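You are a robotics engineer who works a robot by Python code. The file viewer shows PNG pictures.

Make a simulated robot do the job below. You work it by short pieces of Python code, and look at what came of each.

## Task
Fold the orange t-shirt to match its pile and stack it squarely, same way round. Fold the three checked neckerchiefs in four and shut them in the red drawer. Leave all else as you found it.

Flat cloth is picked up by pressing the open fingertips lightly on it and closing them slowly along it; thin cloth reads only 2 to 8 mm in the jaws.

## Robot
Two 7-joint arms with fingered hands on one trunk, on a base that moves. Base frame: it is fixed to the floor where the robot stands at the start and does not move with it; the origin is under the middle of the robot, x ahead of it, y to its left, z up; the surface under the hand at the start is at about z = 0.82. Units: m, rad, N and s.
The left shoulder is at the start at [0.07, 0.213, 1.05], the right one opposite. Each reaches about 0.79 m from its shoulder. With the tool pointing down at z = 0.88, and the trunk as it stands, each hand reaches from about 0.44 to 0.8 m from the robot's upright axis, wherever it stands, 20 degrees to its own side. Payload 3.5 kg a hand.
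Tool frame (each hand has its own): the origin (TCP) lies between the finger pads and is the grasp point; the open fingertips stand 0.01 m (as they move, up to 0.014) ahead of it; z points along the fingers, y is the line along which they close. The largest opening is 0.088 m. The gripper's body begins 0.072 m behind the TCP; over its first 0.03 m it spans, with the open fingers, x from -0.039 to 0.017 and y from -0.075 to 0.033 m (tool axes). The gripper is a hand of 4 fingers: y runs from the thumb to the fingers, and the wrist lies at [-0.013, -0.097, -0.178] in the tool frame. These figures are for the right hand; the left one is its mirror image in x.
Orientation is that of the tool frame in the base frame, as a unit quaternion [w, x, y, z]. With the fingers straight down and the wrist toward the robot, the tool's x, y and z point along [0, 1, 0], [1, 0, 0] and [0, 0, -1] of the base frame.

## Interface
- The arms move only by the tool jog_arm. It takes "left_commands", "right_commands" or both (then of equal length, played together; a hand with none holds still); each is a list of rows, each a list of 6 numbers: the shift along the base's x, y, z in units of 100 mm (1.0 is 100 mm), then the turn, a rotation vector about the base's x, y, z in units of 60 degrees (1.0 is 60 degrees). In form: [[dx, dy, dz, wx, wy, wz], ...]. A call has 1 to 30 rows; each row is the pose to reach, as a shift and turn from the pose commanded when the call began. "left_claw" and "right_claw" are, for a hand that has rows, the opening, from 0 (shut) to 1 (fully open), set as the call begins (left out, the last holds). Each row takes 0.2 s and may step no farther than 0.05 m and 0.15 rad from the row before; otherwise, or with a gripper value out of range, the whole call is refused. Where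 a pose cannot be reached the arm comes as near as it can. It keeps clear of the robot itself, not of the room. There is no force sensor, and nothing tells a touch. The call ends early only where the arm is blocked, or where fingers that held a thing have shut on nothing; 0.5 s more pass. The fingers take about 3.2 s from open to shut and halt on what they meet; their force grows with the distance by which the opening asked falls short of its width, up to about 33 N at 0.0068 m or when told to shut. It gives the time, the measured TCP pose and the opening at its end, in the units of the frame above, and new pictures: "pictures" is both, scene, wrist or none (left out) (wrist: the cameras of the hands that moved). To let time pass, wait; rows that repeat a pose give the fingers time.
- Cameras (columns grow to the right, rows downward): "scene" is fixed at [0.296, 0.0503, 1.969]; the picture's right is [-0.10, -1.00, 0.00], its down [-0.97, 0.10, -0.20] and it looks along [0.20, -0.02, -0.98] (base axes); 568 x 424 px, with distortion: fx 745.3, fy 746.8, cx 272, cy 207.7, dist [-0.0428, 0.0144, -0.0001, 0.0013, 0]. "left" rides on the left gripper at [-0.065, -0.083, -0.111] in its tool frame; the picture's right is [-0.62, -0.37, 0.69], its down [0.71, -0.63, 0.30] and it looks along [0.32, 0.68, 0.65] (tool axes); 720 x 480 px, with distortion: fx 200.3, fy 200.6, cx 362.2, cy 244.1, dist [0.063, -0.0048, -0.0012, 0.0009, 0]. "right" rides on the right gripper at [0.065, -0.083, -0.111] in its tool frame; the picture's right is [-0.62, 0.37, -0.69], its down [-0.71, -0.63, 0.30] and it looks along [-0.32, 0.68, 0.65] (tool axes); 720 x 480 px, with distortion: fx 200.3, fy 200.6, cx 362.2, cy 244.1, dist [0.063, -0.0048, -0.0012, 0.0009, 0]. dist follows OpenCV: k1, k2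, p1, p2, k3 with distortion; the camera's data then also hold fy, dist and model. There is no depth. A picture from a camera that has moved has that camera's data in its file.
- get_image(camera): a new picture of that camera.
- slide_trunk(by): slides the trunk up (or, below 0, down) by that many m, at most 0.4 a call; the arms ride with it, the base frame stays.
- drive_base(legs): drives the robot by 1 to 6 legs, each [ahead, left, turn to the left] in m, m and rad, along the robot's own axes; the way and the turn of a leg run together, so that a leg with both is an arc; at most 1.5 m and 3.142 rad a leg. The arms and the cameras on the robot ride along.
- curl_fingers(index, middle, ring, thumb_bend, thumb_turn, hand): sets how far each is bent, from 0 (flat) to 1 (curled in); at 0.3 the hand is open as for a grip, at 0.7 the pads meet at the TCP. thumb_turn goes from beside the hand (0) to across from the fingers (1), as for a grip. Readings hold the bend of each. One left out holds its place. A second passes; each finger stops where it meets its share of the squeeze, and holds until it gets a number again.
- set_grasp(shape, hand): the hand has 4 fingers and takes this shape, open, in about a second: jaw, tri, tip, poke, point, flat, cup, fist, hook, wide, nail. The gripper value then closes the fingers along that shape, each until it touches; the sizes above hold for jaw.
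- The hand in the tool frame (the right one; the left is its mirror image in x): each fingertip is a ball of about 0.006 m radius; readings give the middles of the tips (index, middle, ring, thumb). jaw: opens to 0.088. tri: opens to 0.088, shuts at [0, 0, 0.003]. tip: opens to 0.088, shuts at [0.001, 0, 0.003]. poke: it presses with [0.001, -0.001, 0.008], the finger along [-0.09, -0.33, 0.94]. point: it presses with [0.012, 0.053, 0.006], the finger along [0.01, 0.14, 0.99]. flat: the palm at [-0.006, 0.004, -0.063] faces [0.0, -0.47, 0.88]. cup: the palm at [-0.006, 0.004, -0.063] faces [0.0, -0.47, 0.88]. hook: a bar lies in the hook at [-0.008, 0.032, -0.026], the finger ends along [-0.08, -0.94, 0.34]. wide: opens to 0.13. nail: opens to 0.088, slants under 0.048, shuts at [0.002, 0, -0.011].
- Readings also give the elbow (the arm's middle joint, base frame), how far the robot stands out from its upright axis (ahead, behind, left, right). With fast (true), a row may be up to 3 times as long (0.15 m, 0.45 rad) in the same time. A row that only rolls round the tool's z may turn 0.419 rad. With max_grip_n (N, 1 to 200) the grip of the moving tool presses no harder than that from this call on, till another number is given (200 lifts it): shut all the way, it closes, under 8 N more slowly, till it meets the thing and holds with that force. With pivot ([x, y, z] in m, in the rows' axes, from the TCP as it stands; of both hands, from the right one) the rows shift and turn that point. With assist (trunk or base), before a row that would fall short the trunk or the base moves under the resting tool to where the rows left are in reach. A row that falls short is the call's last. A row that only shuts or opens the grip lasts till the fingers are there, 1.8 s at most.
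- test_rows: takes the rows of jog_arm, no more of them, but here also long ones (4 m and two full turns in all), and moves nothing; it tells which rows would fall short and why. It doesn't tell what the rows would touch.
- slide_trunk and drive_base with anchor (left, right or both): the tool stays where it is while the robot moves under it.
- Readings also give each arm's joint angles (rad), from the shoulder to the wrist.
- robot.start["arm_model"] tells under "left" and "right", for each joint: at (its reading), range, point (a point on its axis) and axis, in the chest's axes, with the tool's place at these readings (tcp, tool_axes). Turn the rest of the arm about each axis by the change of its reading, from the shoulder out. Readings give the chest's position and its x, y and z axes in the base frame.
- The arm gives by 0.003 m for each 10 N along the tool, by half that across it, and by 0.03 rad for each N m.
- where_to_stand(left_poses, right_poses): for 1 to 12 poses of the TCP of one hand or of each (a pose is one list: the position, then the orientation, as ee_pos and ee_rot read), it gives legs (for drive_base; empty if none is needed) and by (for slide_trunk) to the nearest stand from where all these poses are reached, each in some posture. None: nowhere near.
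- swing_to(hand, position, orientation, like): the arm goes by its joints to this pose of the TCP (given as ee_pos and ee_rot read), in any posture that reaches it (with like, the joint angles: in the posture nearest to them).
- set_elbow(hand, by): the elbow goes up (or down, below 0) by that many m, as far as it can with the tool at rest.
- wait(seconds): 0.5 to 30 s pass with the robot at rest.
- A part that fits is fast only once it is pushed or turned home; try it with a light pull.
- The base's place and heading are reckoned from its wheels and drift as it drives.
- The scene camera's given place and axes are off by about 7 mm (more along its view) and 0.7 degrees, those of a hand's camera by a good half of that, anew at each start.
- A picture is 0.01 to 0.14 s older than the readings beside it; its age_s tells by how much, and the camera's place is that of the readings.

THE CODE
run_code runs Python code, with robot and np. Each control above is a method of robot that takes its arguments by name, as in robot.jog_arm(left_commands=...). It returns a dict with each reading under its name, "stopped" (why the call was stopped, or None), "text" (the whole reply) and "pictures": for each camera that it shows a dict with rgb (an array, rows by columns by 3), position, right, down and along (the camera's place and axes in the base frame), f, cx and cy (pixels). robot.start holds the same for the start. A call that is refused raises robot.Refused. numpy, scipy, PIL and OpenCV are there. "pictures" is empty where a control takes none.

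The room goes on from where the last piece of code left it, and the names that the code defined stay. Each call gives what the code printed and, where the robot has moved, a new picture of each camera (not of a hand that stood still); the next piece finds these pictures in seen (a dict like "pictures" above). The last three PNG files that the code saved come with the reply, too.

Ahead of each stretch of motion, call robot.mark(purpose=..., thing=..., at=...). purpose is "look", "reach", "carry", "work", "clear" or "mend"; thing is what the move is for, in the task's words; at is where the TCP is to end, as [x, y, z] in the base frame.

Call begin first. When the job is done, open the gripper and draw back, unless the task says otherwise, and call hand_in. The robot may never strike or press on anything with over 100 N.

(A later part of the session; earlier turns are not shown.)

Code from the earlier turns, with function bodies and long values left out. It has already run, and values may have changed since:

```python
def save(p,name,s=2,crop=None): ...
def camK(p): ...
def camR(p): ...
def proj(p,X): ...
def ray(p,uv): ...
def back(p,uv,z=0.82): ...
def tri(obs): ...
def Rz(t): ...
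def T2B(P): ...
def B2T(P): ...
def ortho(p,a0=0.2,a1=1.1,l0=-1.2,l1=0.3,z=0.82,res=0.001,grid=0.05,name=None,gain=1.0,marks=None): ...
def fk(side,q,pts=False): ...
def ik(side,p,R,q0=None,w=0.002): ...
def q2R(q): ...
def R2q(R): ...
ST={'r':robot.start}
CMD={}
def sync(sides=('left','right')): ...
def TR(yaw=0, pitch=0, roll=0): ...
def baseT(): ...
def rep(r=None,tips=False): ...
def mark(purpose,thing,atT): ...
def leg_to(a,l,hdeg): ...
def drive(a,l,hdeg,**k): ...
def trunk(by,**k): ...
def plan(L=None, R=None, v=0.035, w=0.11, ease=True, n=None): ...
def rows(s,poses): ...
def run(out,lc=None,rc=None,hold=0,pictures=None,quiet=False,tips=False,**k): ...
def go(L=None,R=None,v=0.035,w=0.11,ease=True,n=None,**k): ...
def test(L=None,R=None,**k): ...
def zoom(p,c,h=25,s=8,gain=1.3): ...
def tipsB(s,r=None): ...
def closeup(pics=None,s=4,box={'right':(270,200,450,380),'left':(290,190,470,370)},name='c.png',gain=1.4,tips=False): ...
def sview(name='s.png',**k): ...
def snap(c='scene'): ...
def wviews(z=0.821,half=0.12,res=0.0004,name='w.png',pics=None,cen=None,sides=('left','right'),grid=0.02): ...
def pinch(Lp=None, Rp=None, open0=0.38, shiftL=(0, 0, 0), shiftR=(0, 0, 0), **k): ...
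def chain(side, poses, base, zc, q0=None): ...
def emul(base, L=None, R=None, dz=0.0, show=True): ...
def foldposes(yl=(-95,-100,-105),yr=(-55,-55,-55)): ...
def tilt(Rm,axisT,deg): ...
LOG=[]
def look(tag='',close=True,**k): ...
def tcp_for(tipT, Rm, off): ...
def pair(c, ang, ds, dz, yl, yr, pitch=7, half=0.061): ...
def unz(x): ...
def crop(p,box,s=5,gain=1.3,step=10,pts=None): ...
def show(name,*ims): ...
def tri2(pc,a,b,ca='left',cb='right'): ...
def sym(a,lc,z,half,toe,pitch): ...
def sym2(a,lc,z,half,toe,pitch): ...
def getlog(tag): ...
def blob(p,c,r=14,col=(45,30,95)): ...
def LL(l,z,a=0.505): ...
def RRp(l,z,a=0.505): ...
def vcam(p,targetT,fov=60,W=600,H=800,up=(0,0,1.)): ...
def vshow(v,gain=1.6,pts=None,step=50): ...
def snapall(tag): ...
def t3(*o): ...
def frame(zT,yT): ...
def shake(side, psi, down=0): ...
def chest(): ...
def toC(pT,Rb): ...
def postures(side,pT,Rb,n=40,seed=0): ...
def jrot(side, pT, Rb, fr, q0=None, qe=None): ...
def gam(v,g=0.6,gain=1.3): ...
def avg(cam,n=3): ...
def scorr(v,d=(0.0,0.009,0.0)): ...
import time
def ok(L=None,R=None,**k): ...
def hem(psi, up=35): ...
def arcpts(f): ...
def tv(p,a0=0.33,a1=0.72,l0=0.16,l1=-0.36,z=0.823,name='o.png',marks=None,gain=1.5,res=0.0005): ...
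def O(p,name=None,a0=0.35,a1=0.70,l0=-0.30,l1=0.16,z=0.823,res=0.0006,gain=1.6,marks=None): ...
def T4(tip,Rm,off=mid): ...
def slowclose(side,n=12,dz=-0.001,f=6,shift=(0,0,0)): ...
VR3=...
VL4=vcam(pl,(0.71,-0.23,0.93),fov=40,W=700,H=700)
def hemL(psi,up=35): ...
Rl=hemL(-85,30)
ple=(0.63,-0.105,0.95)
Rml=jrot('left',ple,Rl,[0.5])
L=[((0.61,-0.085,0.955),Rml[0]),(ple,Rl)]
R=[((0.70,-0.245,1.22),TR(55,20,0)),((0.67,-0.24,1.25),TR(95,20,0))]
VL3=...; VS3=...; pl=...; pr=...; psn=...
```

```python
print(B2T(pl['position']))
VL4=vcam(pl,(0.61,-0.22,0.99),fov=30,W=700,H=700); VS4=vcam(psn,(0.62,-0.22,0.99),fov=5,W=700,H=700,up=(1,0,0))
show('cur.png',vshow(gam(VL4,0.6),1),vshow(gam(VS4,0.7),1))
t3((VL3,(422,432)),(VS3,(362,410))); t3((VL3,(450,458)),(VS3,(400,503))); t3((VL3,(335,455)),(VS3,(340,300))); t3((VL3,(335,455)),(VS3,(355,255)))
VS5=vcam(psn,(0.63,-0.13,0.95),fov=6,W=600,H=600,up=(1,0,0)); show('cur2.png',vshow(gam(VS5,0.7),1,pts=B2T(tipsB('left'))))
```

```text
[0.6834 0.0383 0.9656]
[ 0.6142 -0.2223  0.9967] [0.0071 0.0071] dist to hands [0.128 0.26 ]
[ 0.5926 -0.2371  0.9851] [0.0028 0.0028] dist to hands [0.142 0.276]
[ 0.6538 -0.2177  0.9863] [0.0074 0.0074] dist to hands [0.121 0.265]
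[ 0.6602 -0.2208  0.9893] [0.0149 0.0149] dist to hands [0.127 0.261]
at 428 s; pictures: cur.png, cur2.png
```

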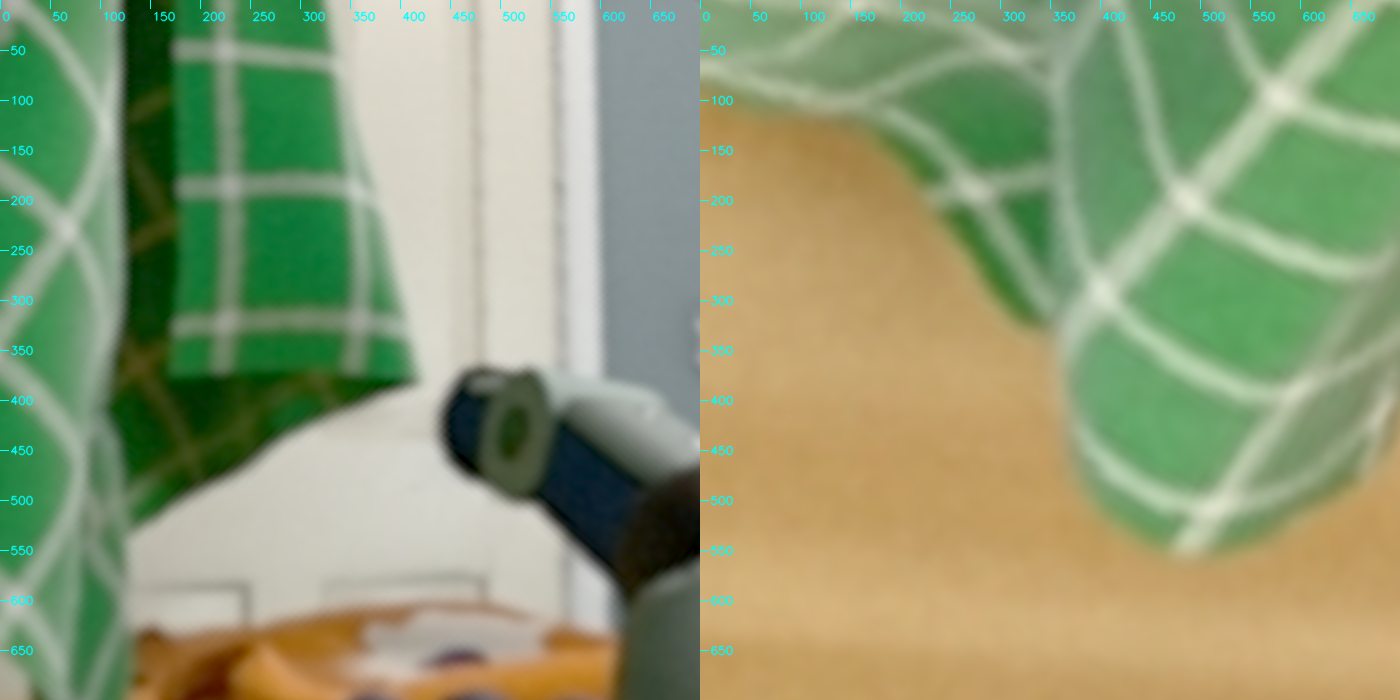

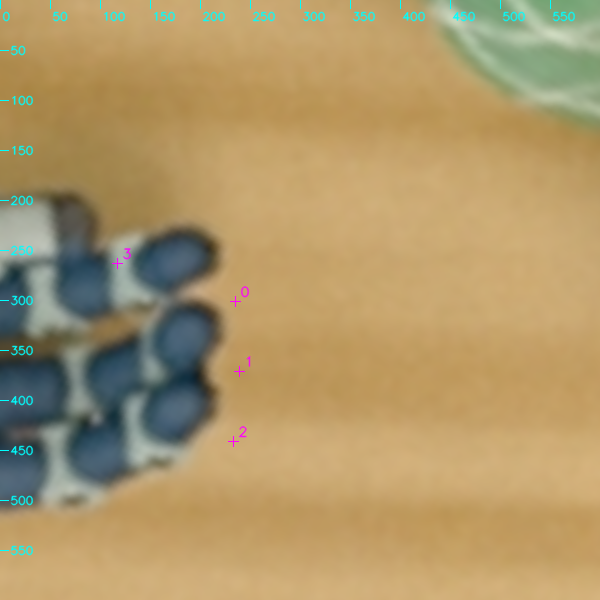

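```python
SO=(0.007,0.009,0.0); VS4c=scorr(VS4,SO)
k1=t3((VL4,(358,323)),(VS4c,(362,340))); k2=t3((VL4,(412,345)),(VS4c,(500,530)))
def atd(v,uv,d): r=ray(v,uv)[0]; return B2T(v['position']+r/np.linalg.norm(r)*d)
for d in (0.27,0.28,0.29): print(d,atd(VL4,(168,378),d).round(4),atd(VL4,(226,323),d).round(4),atd(VL4,(358,323),d).round(4))
VR4=vcam(pr,(0.62,-0.23,0.99),fov=25,W=700,H=700); P_=np.array([atd(VL4,(168,378),d) for d in (0.26,0.27,0.28,0.29)])
show('cur.png',vshow(gam(VS4c,0.7),1,pts=P_),vshow(gam(VR4,0.7),1,pts=P_))
```

```text
[ 0.6088 -0.2286  0.9976] [0.003 0.003] dist to hands [0.135 0.26 ]
[ 0.5876 -0.2478  0.9943] [0.0004 0.0004] dist to hands [0.156 0.268]
0.27 [ 0.6463 -0.2285  0.9841] [ 0.6349 -0.2256  0.9955] [ 0.6085 -0.2194  0.9956]
0.28 [ 0.6449 -0.2384  0.9848] [ 0.6331 -0.2354  0.9966] [ 0.6057 -0.2289  0.9967]
0.29 [ 0.6436 -0.2483  0.9855] [ 0.6313 -0.2452  0.9977] [ 0.6029 -0.2384  0.9978]
at 428 s; pictures: cur.png
```

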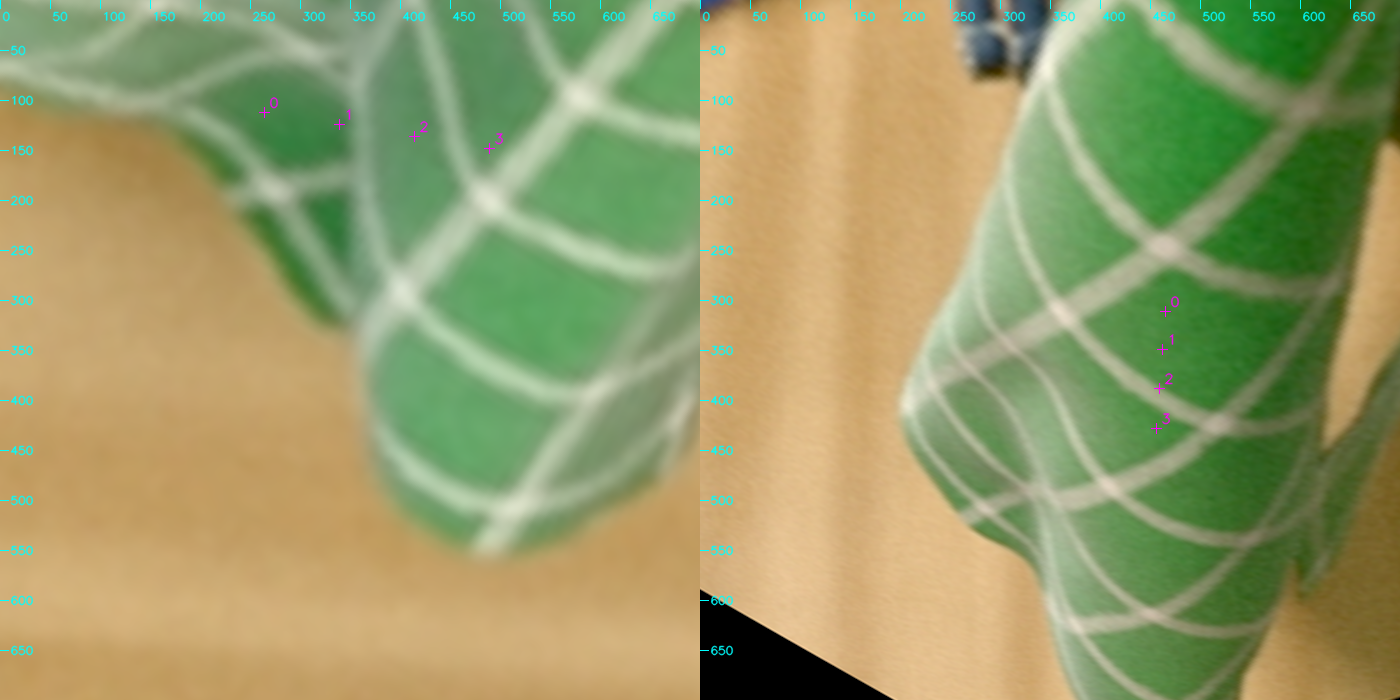

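```python
G=np.array([0.6275,-0.235,1.002]); Rg=hemL(-86,40); h=np.array([np.cos(np.radians(-86)),np.sin(np.radians(-86)),0])
L=[(G-0.05*h+[0,0,-0.033],hemL(-86,35)),(G-0.004*h+[0,0,-0.019],Rg),(G,Rg)]
if ok(L,None):
    mark('reach','green neckerchief corner',G)
    go(L,None,v=0.02,hold=1,tips=True)
    pl=avg('left',2); VL4=vcam(pl,G,fov=50,W=700,H=700); psn=avg('scene',1)
    show('cur.png',vshow(gam(VL4,0.6),1),vshow(gam(scorr(vcam(psn,G,fov=7,W=700,H=700,up=(1,0,0)),SO),0.7),1))
```

```text
t=430.3 stopped=None base [ 0.1555 -0.2445 -0.3261] chest z 1.1513
  left [ 0.6275 -0.235   1.0013] err [ 0.     -0.     -0.0007] rerr [ 0.003 -0.004 -0.001] w 0.0332 q [1.499, 0.733, 0.88, 1.717, -0.691, -0.555, 1.415]
     bend [0.55, 0.55, 0.55, 0.53, 1.0] tipsT [[0.6333, -0.2517, 0.9868], [0.6196, -0.2525, 0.9858], [0.6062, -0.2515, 0.9837], [0.6275, -0.2219, 1.0206]]
  right [ 0.67   -0.2404  1.2494] err [-0.     -0.0004 -0.0006] rerr [-0.006  0.005 -0.004] w 0.0 q [2.22, 0.328, 1.372, 0.997, 0.77, -1.196, -1.73]
     bend [0.66, 0.7, 0.72, 0.7, 1.0] tipsT [[0.6641, -0.2324, 1.2485], [0.6797, -0.2362, 1.2461], [0.6935, -0.2392, 1.2498], [0.6696, -0.2418, 1.2449]]
at 431 s; pictures: scene, left, cur.png
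```

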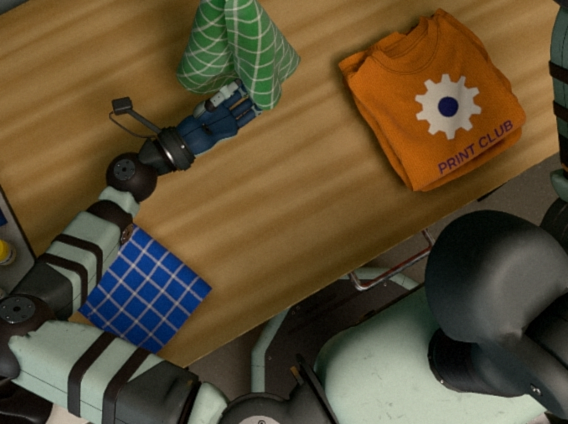

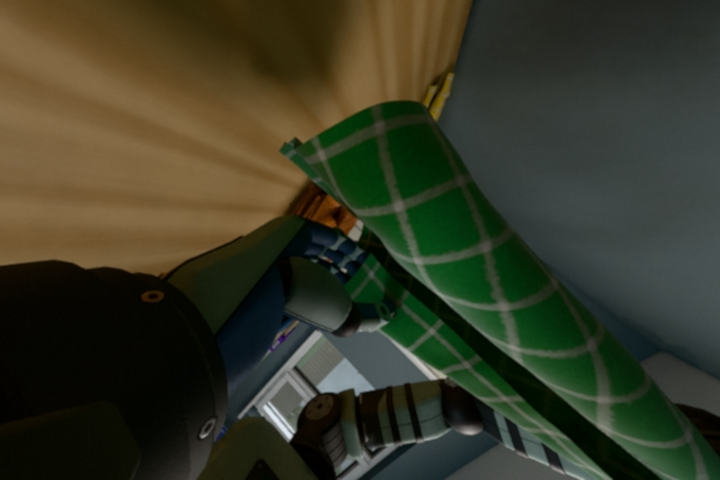

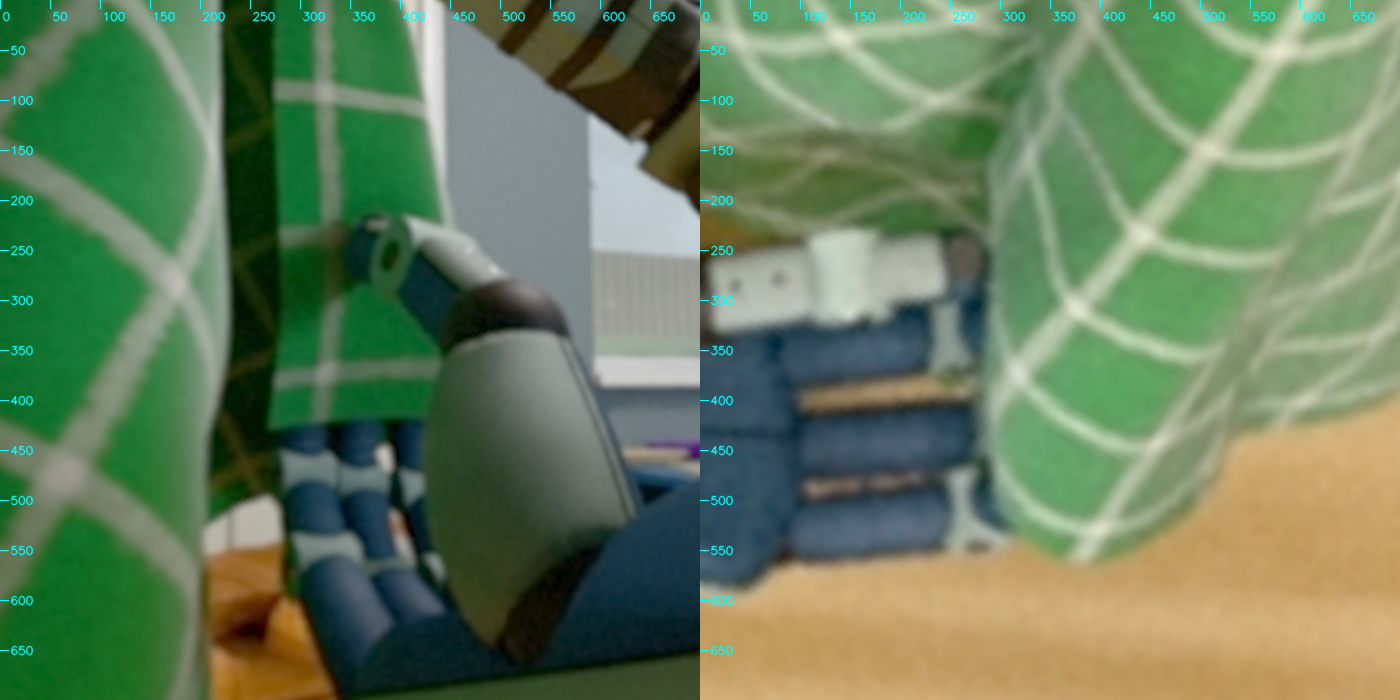

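```python
pinch(True,None,0.38,shiftL=(0.001,0,0.001),max_grip_n=12,hold=1,tips=True)
pl0=B2T(CMD['left'][0]); pr0=B2T(CMD['right'][0]); ple=np.array([0.79,-0.02,1.15]); pre=np.array([0.79,-0.262,1.118])
Rl=shake('left',-62,22); Rml=jrot('left',ple,Rl,[0.33,0.66]); Rr=TR(-8,15,0)
def arcpts(f,D=0.24):
    c=(pl0+pr0)/2*(1-f)+(ple+pre)/2*f; d0=pl0-pr0; d1=ple-pre; d=d0*(1-f)+d1*f; d*=D/np.linalg.norm(d); return c+d/2,c-d/2
a1,a2=arcpts(0.33),arcpts(0.66)
L=[(a1[0],Rml[0]),(a2[0],Rml[1]),(ple,Rl)]; R=[(a1[1],TR(61,19,0)),(a2[1],TR(27,17,0)),(pre,Rr)]
P=plan(L,R,v=0.03,w=0.11); print(np.round([np.linalg.norm(a[0]-b[0]) for a,b in zip(P['left'],P['right'])],3))
if ok(L,R):
    mark('work','green neckerchief',pre)
    run(P,hold=2); time.sleep(1.5)
    pr,pl,psn=avg('right',1),avg('left',1),avg('scene',1); c=(0.79,-0.14,1.0)
    show('cur.png',vshow(gam(vcam(pl,c,fov=85,W=700,H=700),0.65),1),vshow(gam(vcam(pr,c,fov=85,W=700,H=700),0.65),1))
```

```text
t=434.2 stopped=None base [ 0.1555 -0.2445 -0.3261] chest z 1.1515
  left [ 0.6281 -0.2352  1.0016] err [-0.0004 -0.0002 -0.0014] rerr [ 0.003 -0.004 -0.001] w 0.0 q [1.499, 0.733, 0.881, 1.716, -0.691, -0.557, 1.417]
     bend [0.71, 0.71, 0.72, 0.7, 1.0] tipsT [[0.6325, -0.2382, 1.0023], [0.619, -0.2399, 1.0023], [0.6048, -0.2363, 1.0022], [0.626, -0.2353, 1.0076]]
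  right [ 0.6702 -0.2403  1.2492] err [ 0.0002 -0.0003 -0.0008] rerr [-0.006  0.005 -0.004] w 0.0 q [2.22, 0.328, 1.372, 0.997, 0.77, -1.196, -1.73]
     bend [0.66, 0.7, 0.72, 0.7, 1.0] tipsT [[0.6643, -0.2323, 1.2483], [0.68, -0.2361, 1.2459], [0.6937, -0.2391, 1.2496], [0.6698, -0.2417, 1.2447]]
left qe [ 2.57  0.72  0.23  1.75 -0.21  0.1   0.42]
[0.25  0.25  0.249 0.247 0.245 0.242 0.241 0.24  0.237 0.235 0.233 0.234 0.237 0.241 0.244 0.246 0.247 0.247 0.246 0.245 0.244 0.244]
t=439.3 stopped=None base [ 0.1555 -0.2445 -0.3261] chest z 1.152
  left [ 0.7901 -0.02    1.1489] err [ 0.0001  0.     -0.0011] rerr [ 0.004  0.001 -0.001] w 0.0 q [2.543, 0.826, 0.368, 1.77, -0.082, 0.098, 0.332]
  right [ 0.7907 -0.2624  1.1169] err [ 0.0007 -0.0004 -0.0011] rerr [ 0.001  0.001 -0.003] w 0.0 q [2.145, 0.038, 1.285, 1.199, 1.278, 0.244, -0.291]
at 440 s; pictures: scene, right, left, cur.png
```

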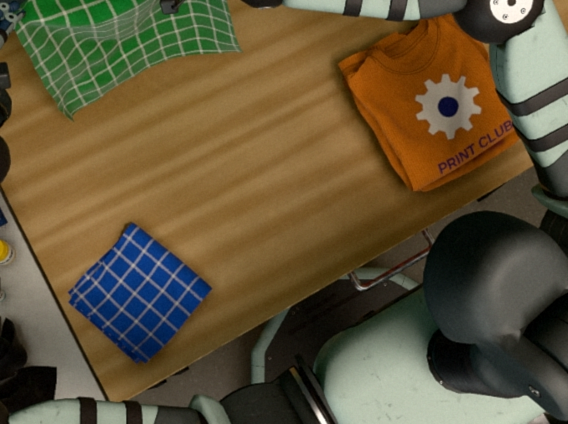

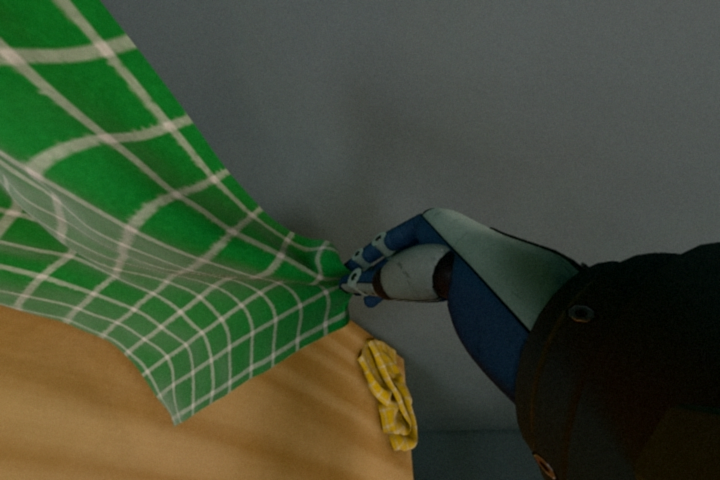

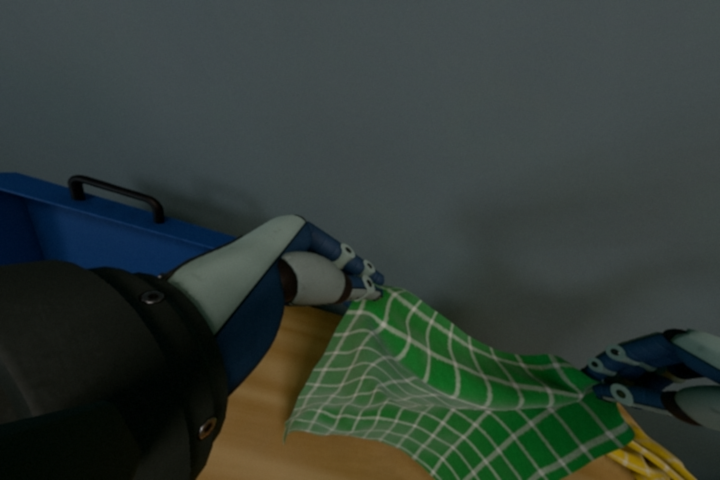

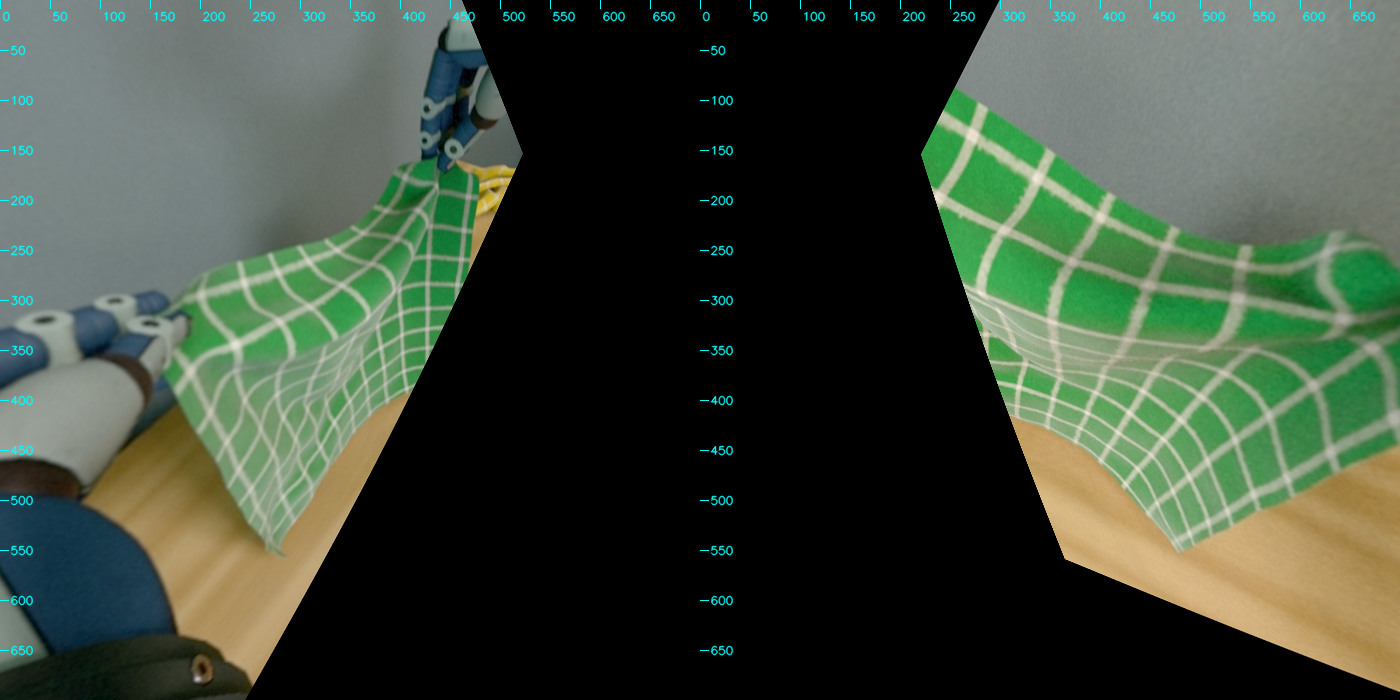

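```python
VL3=vcam(pl,c,fov=85,W=700,H=700); VR3=vcam(pr,c,fov=85,W=700,H=700); ps=scorr(psn,SO)
t3((ps,(240,52)),(VR3,(480,552))); t3((ps,(72,120)),(VL3,(283,556))); print(B2T(back(ps,[(165,62),(120,85),(200,53)],0.87)))
```

```text
[ 0.7316 -0.2773  0.8592] [0.0006 0.0006] dist to hands [0.392 0.265]
[0.7589 0.0036 0.8699] [0.0032 0.0032] dist to hands [0.282 0.364]
[[ 0.7706 -0.1639  0.87  ]
 [ 0.7716 -0.0846  0.87  ]
 [ 0.7567 -0.219   0.87  ]]
at 440 s; pictures: none, as the robot has not moved
```

```python
W=[(0.845,1.122),(0.832,1.088),(0.76,1.06),(0.67,1.013),(0.585,0.953)]
RL=[shake('left',-60,24),shake('left',-62,25),shake('left',-70,28),shake('left',-80,30),shake('left',-88,33)]
RR=[TR(-26,24),TR(-28,22),TR(-28,15),TR(-26,8),TR(-24,2)]
L=[((a,-0.035,z),Rm) for (a,z),Rm in zip(W,RL)]; R=[((a+da,-0.281,z+dz),Rm) for (a,z),Rm,da,dz in zip(W,RR,(0,0,0.006,0.012,0.015),(-0.022,-0.022,-0.02,-0.018,-0.016))]
print(chain('left',L,baseT(),1.152)[2].round(2)); print(chain('right',R,baseT(),1.152)[2].round(2))
if ok(L,R):
    mark('work','green neckerchief',R[-1][0])
    go(L,R,v=0.022,hold=2); time.sleep(1)
    pr,pl,psn=avg('right',1),avg('left',1),avg('scene',2); c=(0.68,-0.16,0.86)
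    LOG.append(('green half laid',dict(right=pr,left=pl,scene=psn),ST['r']))
    show('cur.png',vshow(gam(vcam(pl,c,fov=85,W=700,H=700),0.65),1),vshow(gam(vcam(pr,c,fov=85,W=700,H=700),0.65),1))
    O(scorr(psn,SO),'o.png',0.50,0.88,-0.40,0.08,res=0.0005)
```

```text
[[ 2.32  0.68  0.44  1.53 -0.11  0.09  0.4 ]
 [ 2.28  0.71  0.42  1.58 -0.18  0.12  0.33]
 [ 2.4   0.85  0.29  1.82 -0.24  0.07  0.12]
 [ 2.52  1.03  0.07  2.04 -0.32 -0.02 -0.19]
 [ 2.6   1.12 -0.22  2.19 -0.41 -0.09 -0.51]]
[[ 1.99 -0.29  1.1   0.61  1.3   0.32 -0.26]
 [ 1.95 -0.27  1.11  0.69  1.34  0.36 -0.16]
 [ 2.06 -0.15  1.11  1.17  1.45  0.24  0.18]
 [ 2.13 -0.06  1.11  1.64  1.45  0.15  0.51]
 [ 2.08 -0.05  1.13  1.97  1.45  0.17  0.81]]
t=444.6 stopped=None base [ 0.1555 -0.2445 -0.3261] chest z 1.1524
  left [ 0.5848 -0.0348  0.9521] err [-0.0002  0.0002 -0.0009] rerr [ 0.    -0.003  0.001] w 0.0 q [2.608, 1.161, -0.187, 2.206, -0.354, -0.073, -0.534]
  right [ 0.5998 -0.2808  0.9361] err [-0.0002  0.0002 -0.0009] rerr [ 0.005  0.    -0.002] w 0.0 q [2.236, -0.113, 0.981, 2.023, 1.241, 0.098, 0.866]
at 445 s; pictures: scene, right, left, cur.png, o.png
```

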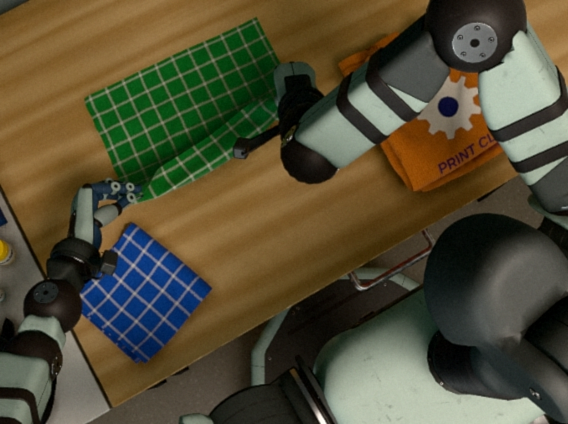

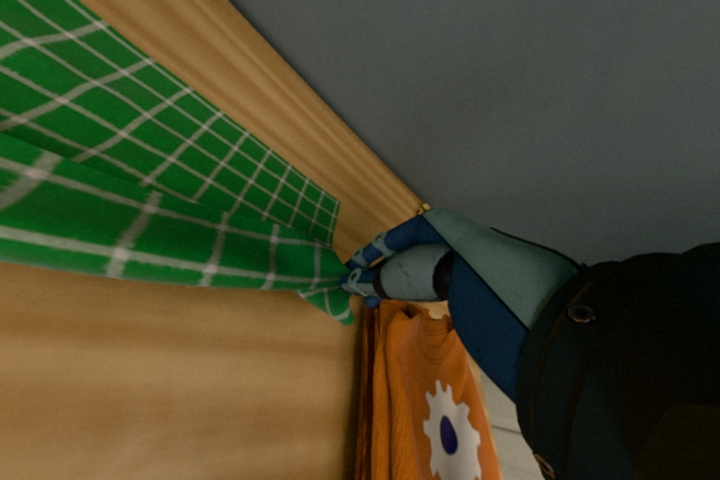

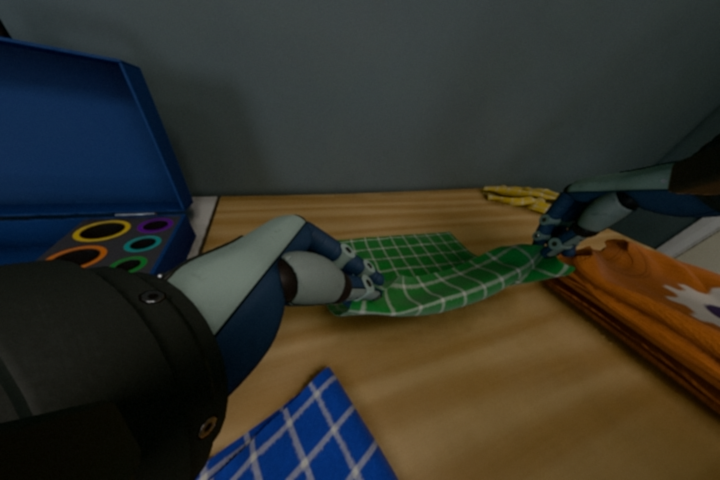

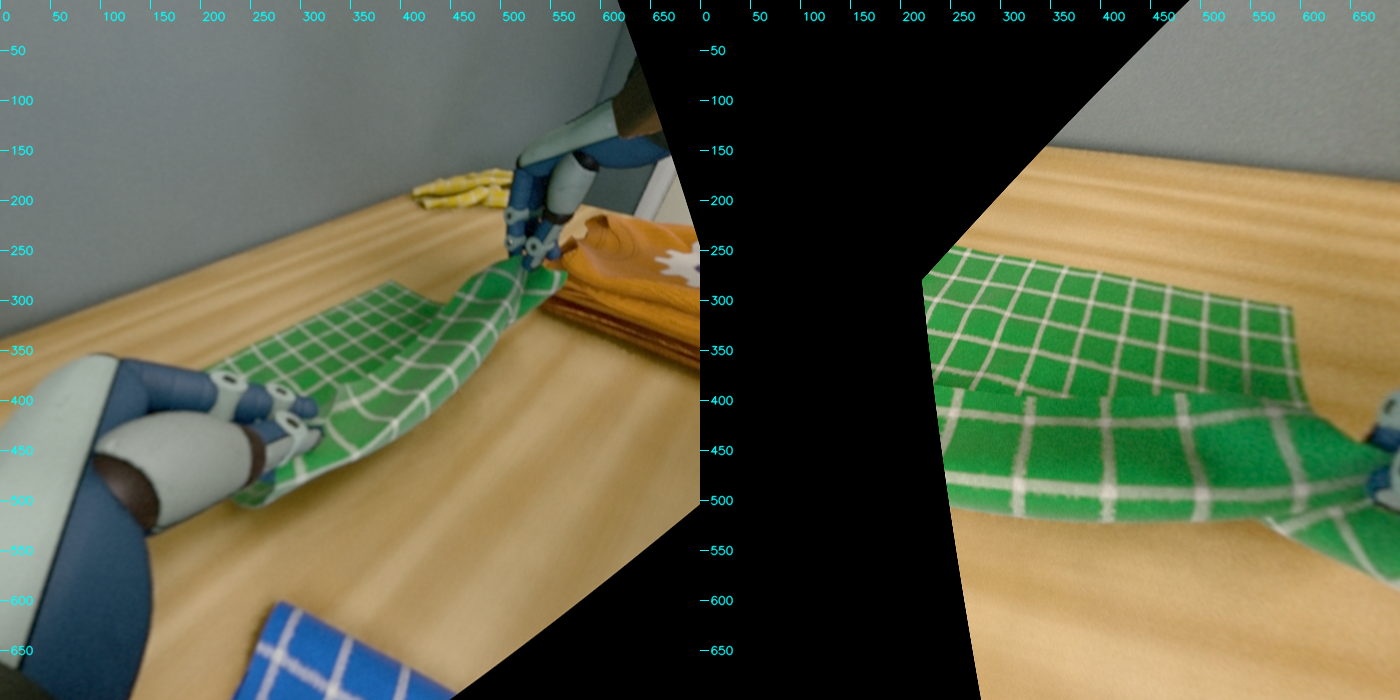

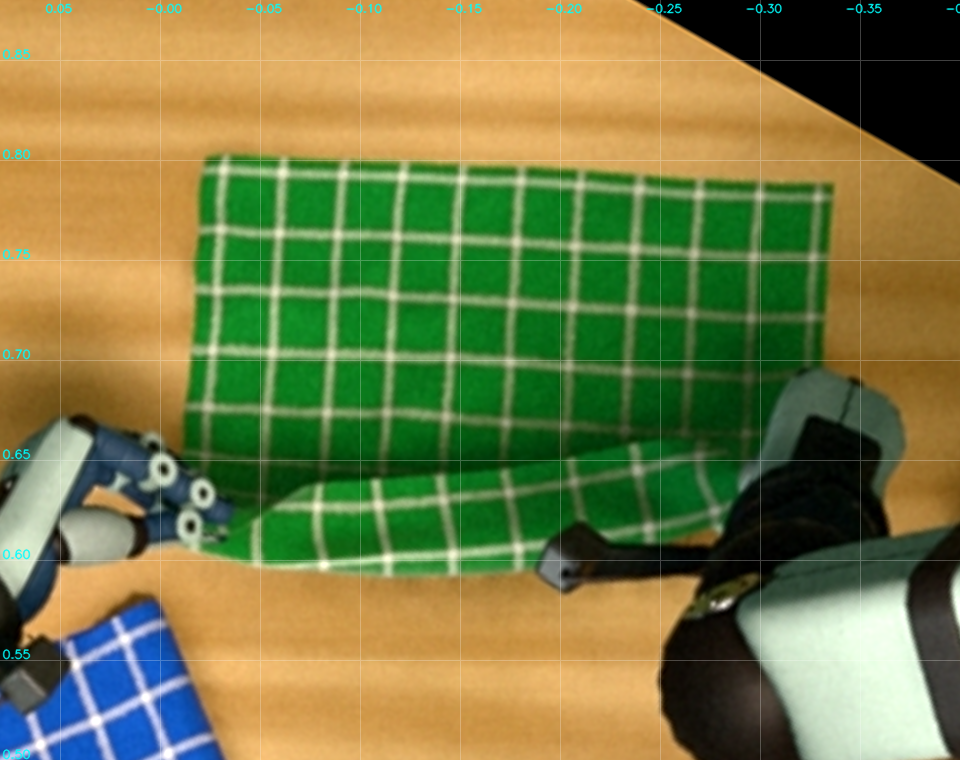

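```python
cl=np.array([0.802,-0.023,0]); cr=np.array([0.788,-0.337,0]); u=(cl-cr)/np.linalg.norm(cl-cr); n=np.array([u[1],-u[0],0])
tl=cl-0.020*u-0.023*n; tr=cr+0.040*u-0.050*n
arcL=[(-0.14,0.130),(-0.088,0.11),(-0.04,0.072),(-0.008,0.04),(0,0.028)]
arcR=[(-0.105,0.108),(-0.066,0.092),(-0.03,0.06),(-0.006,0.03),(0,0.019)]
RL=[shake('left',-87,36),shake('left',-86,41),shake('left',-85,46),shake('left',-84,50),shake('left',-84,52)]
RR=[TR(-24,0),TR(-24,-1),TR(-24,-2),TR(-25,-2),TR(-25,-2)]
L=[(tl+n*d+[0,0,0.821+h],Rm) for (d,h),Rm in zip(arcL,RL)]; R=[(tr+n*d+[0,0,0.821+h],Rm) for (d,h),Rm in zip(arcR,RR)]
print([round(np.linalg.norm(a[0]-b[0]),3) for a,b in zip(L,R)])
print(chain('left',L,baseT(),1.152)[2].round(2)); print(chain('right',R,baseT(),1.152)[2].round(2))
if ok(L,R):
    mark('work','green neckerchief (first fold)',R[-1][0])
    go(L,R,v=0.018,hold=1,tips=True); time.sleep(0.5)
    pr,pl,psn=avg('right',1),avg('left',1),avg('scene',2)
    O(scorr(psn,SO),'o.png',0.56,0.88,-0.40,0.08,res=0.0005)
    show('cur.png',vshow(gam(vcam(pl,tl+[0,-0.03,0.83],fov=70,W=700,H=700),0.65),1),vshow(gam(vcam(pr,tr+[0,0,0.83],fov=70,W=700,H=700),0.65),1))
```

```text
[np.float64(0.255), np.float64(0.255), np.float64(0.255), np.float64(0.256), np.float64(0.256)]
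[[ 2.39  1.02  0.04  2.03 -0.37 -0.07 -0.39]
 [ 2.2   0.87  0.19  1.85 -0.37 -0.03 -0.3 ]
 [ 2.01  0.72  0.28  1.62 -0.36 -0.02 -0.22]
 [ 1.88  0.62  0.33  1.44 -0.33 -0.02 -0.18]
 [ 1.84  0.58  0.34  1.39 -0.31 -0.02 -0.17]]
[[ 2.18 -0.08  0.91  1.87  1.16  0.09  0.69]
 [ 2.11 -0.08  0.84  1.69  1.09  0.08  0.54]
 [ 2.   -0.11  0.76  1.49  1.01  0.07  0.42]
 [ 1.89 -0.16  0.71  1.32  0.96  0.05  0.36]
 [ 1.85 -0.17  0.69  1.27  0.94  0.05  0.34]]
t=448.4 stopped=None base [ 0.1555 -0.2445 -0.3261] chest z 1.1523
  left [ 0.7778 -0.0421  0.8478] err [-0.0004 -0.0001 -0.0012] rerr [ 0.004 -0.001  0.005] w 0.0 q [1.848, 0.581, 0.36, 1.417, -0.291, 0.005, -0.183]
     bend [0.71, 0.7, 0.72, 0.32, 1.0] tipsT [[0.7783, -0.0471, 0.8476], [0.7806, -0.0379, 0.8385], [0.775, -0.0239, 0.8334], [0.7744, -0.0414, 0.8434]]
  right [ 0.7396 -0.2946  0.8391] err [-0.0002  0.0002 -0.0009] rerr [ 0.008 -0.002 -0.002] w 0.0 q [1.873, -0.145, 0.688, 1.309, 0.937, 0.072, 0.363]
     bend [0.66, 0.71, 0.72, 0.7, 1.0] tipsT [[0.7487, -0.293, 0.8352], [0.7369, -0.3037, 0.8345], [0.7292, -0.3157, 0.8397], [0.7375, -0.2922, 0.8368]]
at 448 s; pictures: scene, right, left, o.png, cur.png
```

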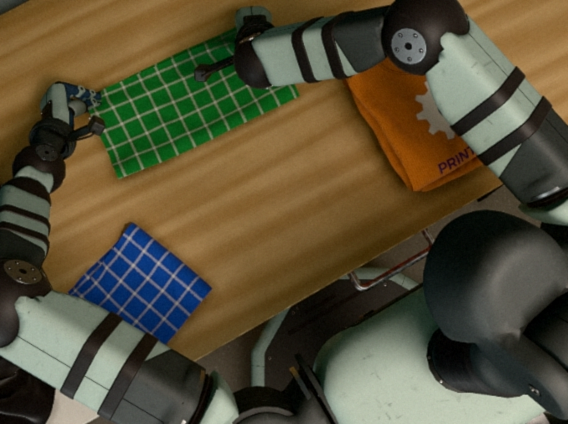

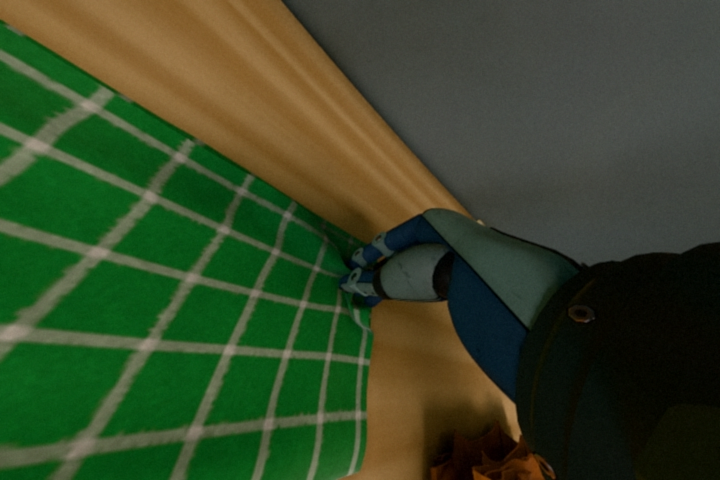

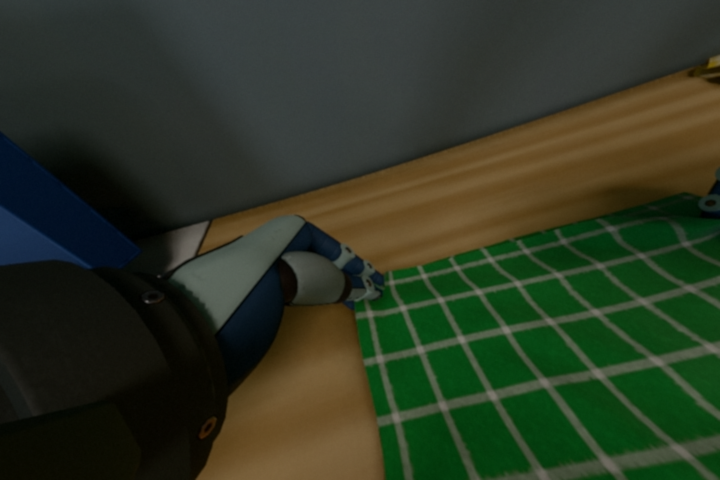

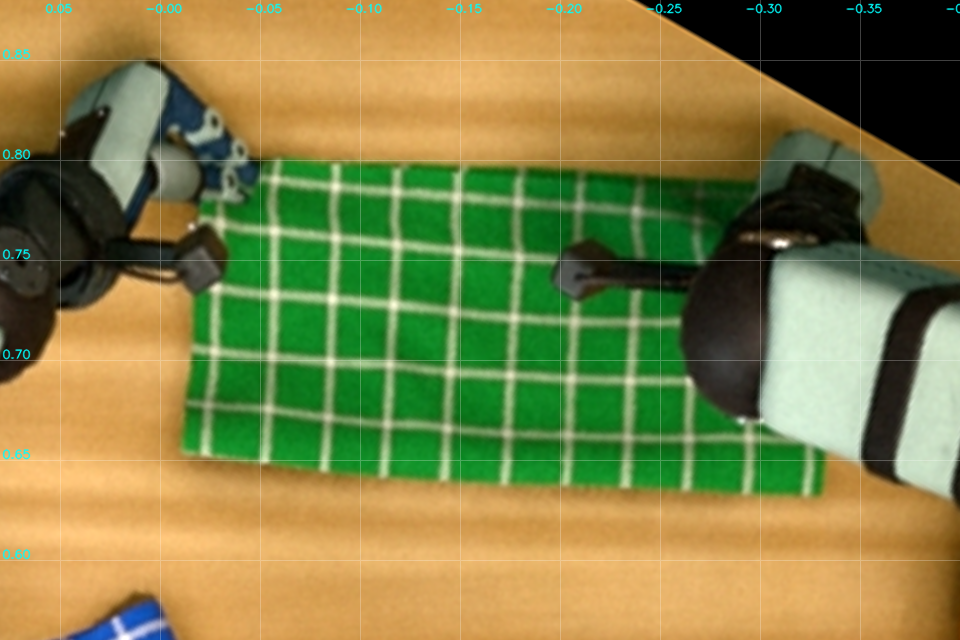

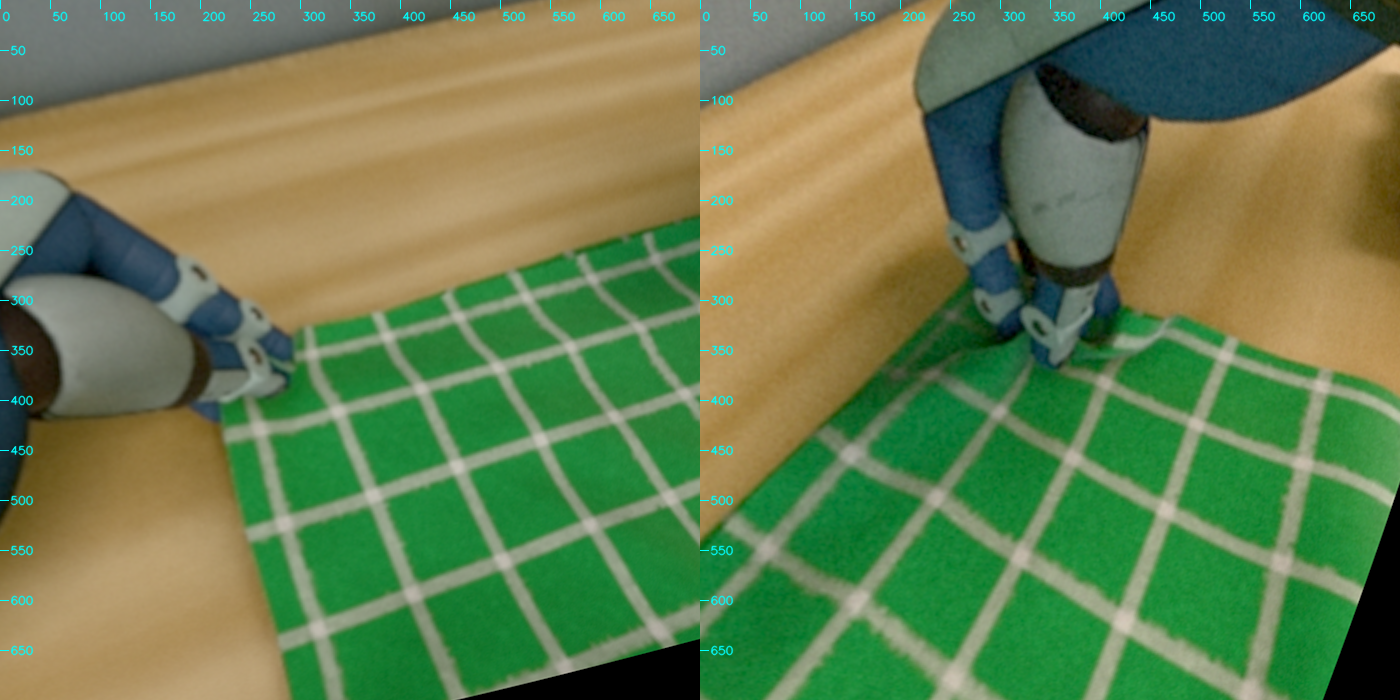

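```python
pL=B2T(CMD['left'][0]); pR=B2T(CMD['right'][0]); yv=np.array([np.cos(np.radians(-25)),np.sin(np.radians(-25)),0])
mark('clear','green neckerchief',pR+[0,0,0.04])
go([(pL+[0,0.001,0.003],None)],[(pR+0.018*yv+[0,0,-0.002],None)],n=7,ease=False,lc=0.27,rc=0.45,quiet=True)
M=np.array([0.727,-0.017,0]); u2=np.array([-0.07,-0.997,0]); G=M+0.029*u2+[-0.002,0,0]
Rl=TR(-94,1); ple=G+[0,0,0.875]; Rml=jrot('left',ple,Rl,[0.12,0.6])
L=[(pL+[0.002,0.008,0.036],Rml[0]),((0.755,-0.04,0.895),Rml[1]),(ple,Rl)]
pR2=B2T(CMD['right'][0])
R=[(pR2+[0,0,0.035],None),((0.745,-0.36,0.94),TR(-12,6)),((0.73,-0.43,1.0),TR(0,12))]
if ok(L,R):
    mark('reach','green neckerchief short edge',ple)
    go(L,R,v=0.028,lc=0.36,hold=1,tips=True); time.sleep(0.5)
    pr,pl,psn=avg('right',1),avg('left',2),avg('scene',2); tp=B2T(tipsB('left')); tp[:,2]=0.823
    O(scorr(psn,SO),'o.png',0.56,0.88,-0.40,0.08,res=0.0005)
    show('cur.png',O(pl,None,0.62,0.84,-0.16,0.04,res=0.0004,marks=tp))
```

```text
left qe [ 1.81  0.33  0.11  0.93 -0.82 -0.95 -1.25]
t=455.4 stopped=None base [ 0.1555 -0.2445 -0.3261] chest z 1.152
  left [ 0.723 -0.046  0.874] err [ 0.     -0.0001 -0.001 ] rerr [-0.006 -0.004 -0.002] w 0.0302 q [1.81, 0.318, 0.061, 0.918, -0.895, -0.923, -1.203]
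     bend [0.55, 0.56, 0.56, 0.57, 1.0] tipsT [[0.7169, -0.0683, 0.8714], [0.7302, -0.0695, 0.8714], [0.7444, -0.069, 0.8745], [0.7247, -0.0233, 0.8706]]
  right [ 0.7302 -0.4303  0.9995] err [ 0.0002 -0.0003 -0.0005] rerr [ 0.004  0.006 -0.004] w 0.0389 q [2.419, 0.464, 0.548, 1.948, 0.581, 0.323, -0.257]
     bend [0.52, 0.52, 0.52, 0.53, 1.0] tipsT [[0.7561, -0.4262, 1.0009], [0.7564, -0.4387, 1.0022], [0.7556, -0.454, 1.0053], [0.7039, -0.4309, 0.9917]]
at 455 s; pictures: scene, right, left, o.png, cur.png
```

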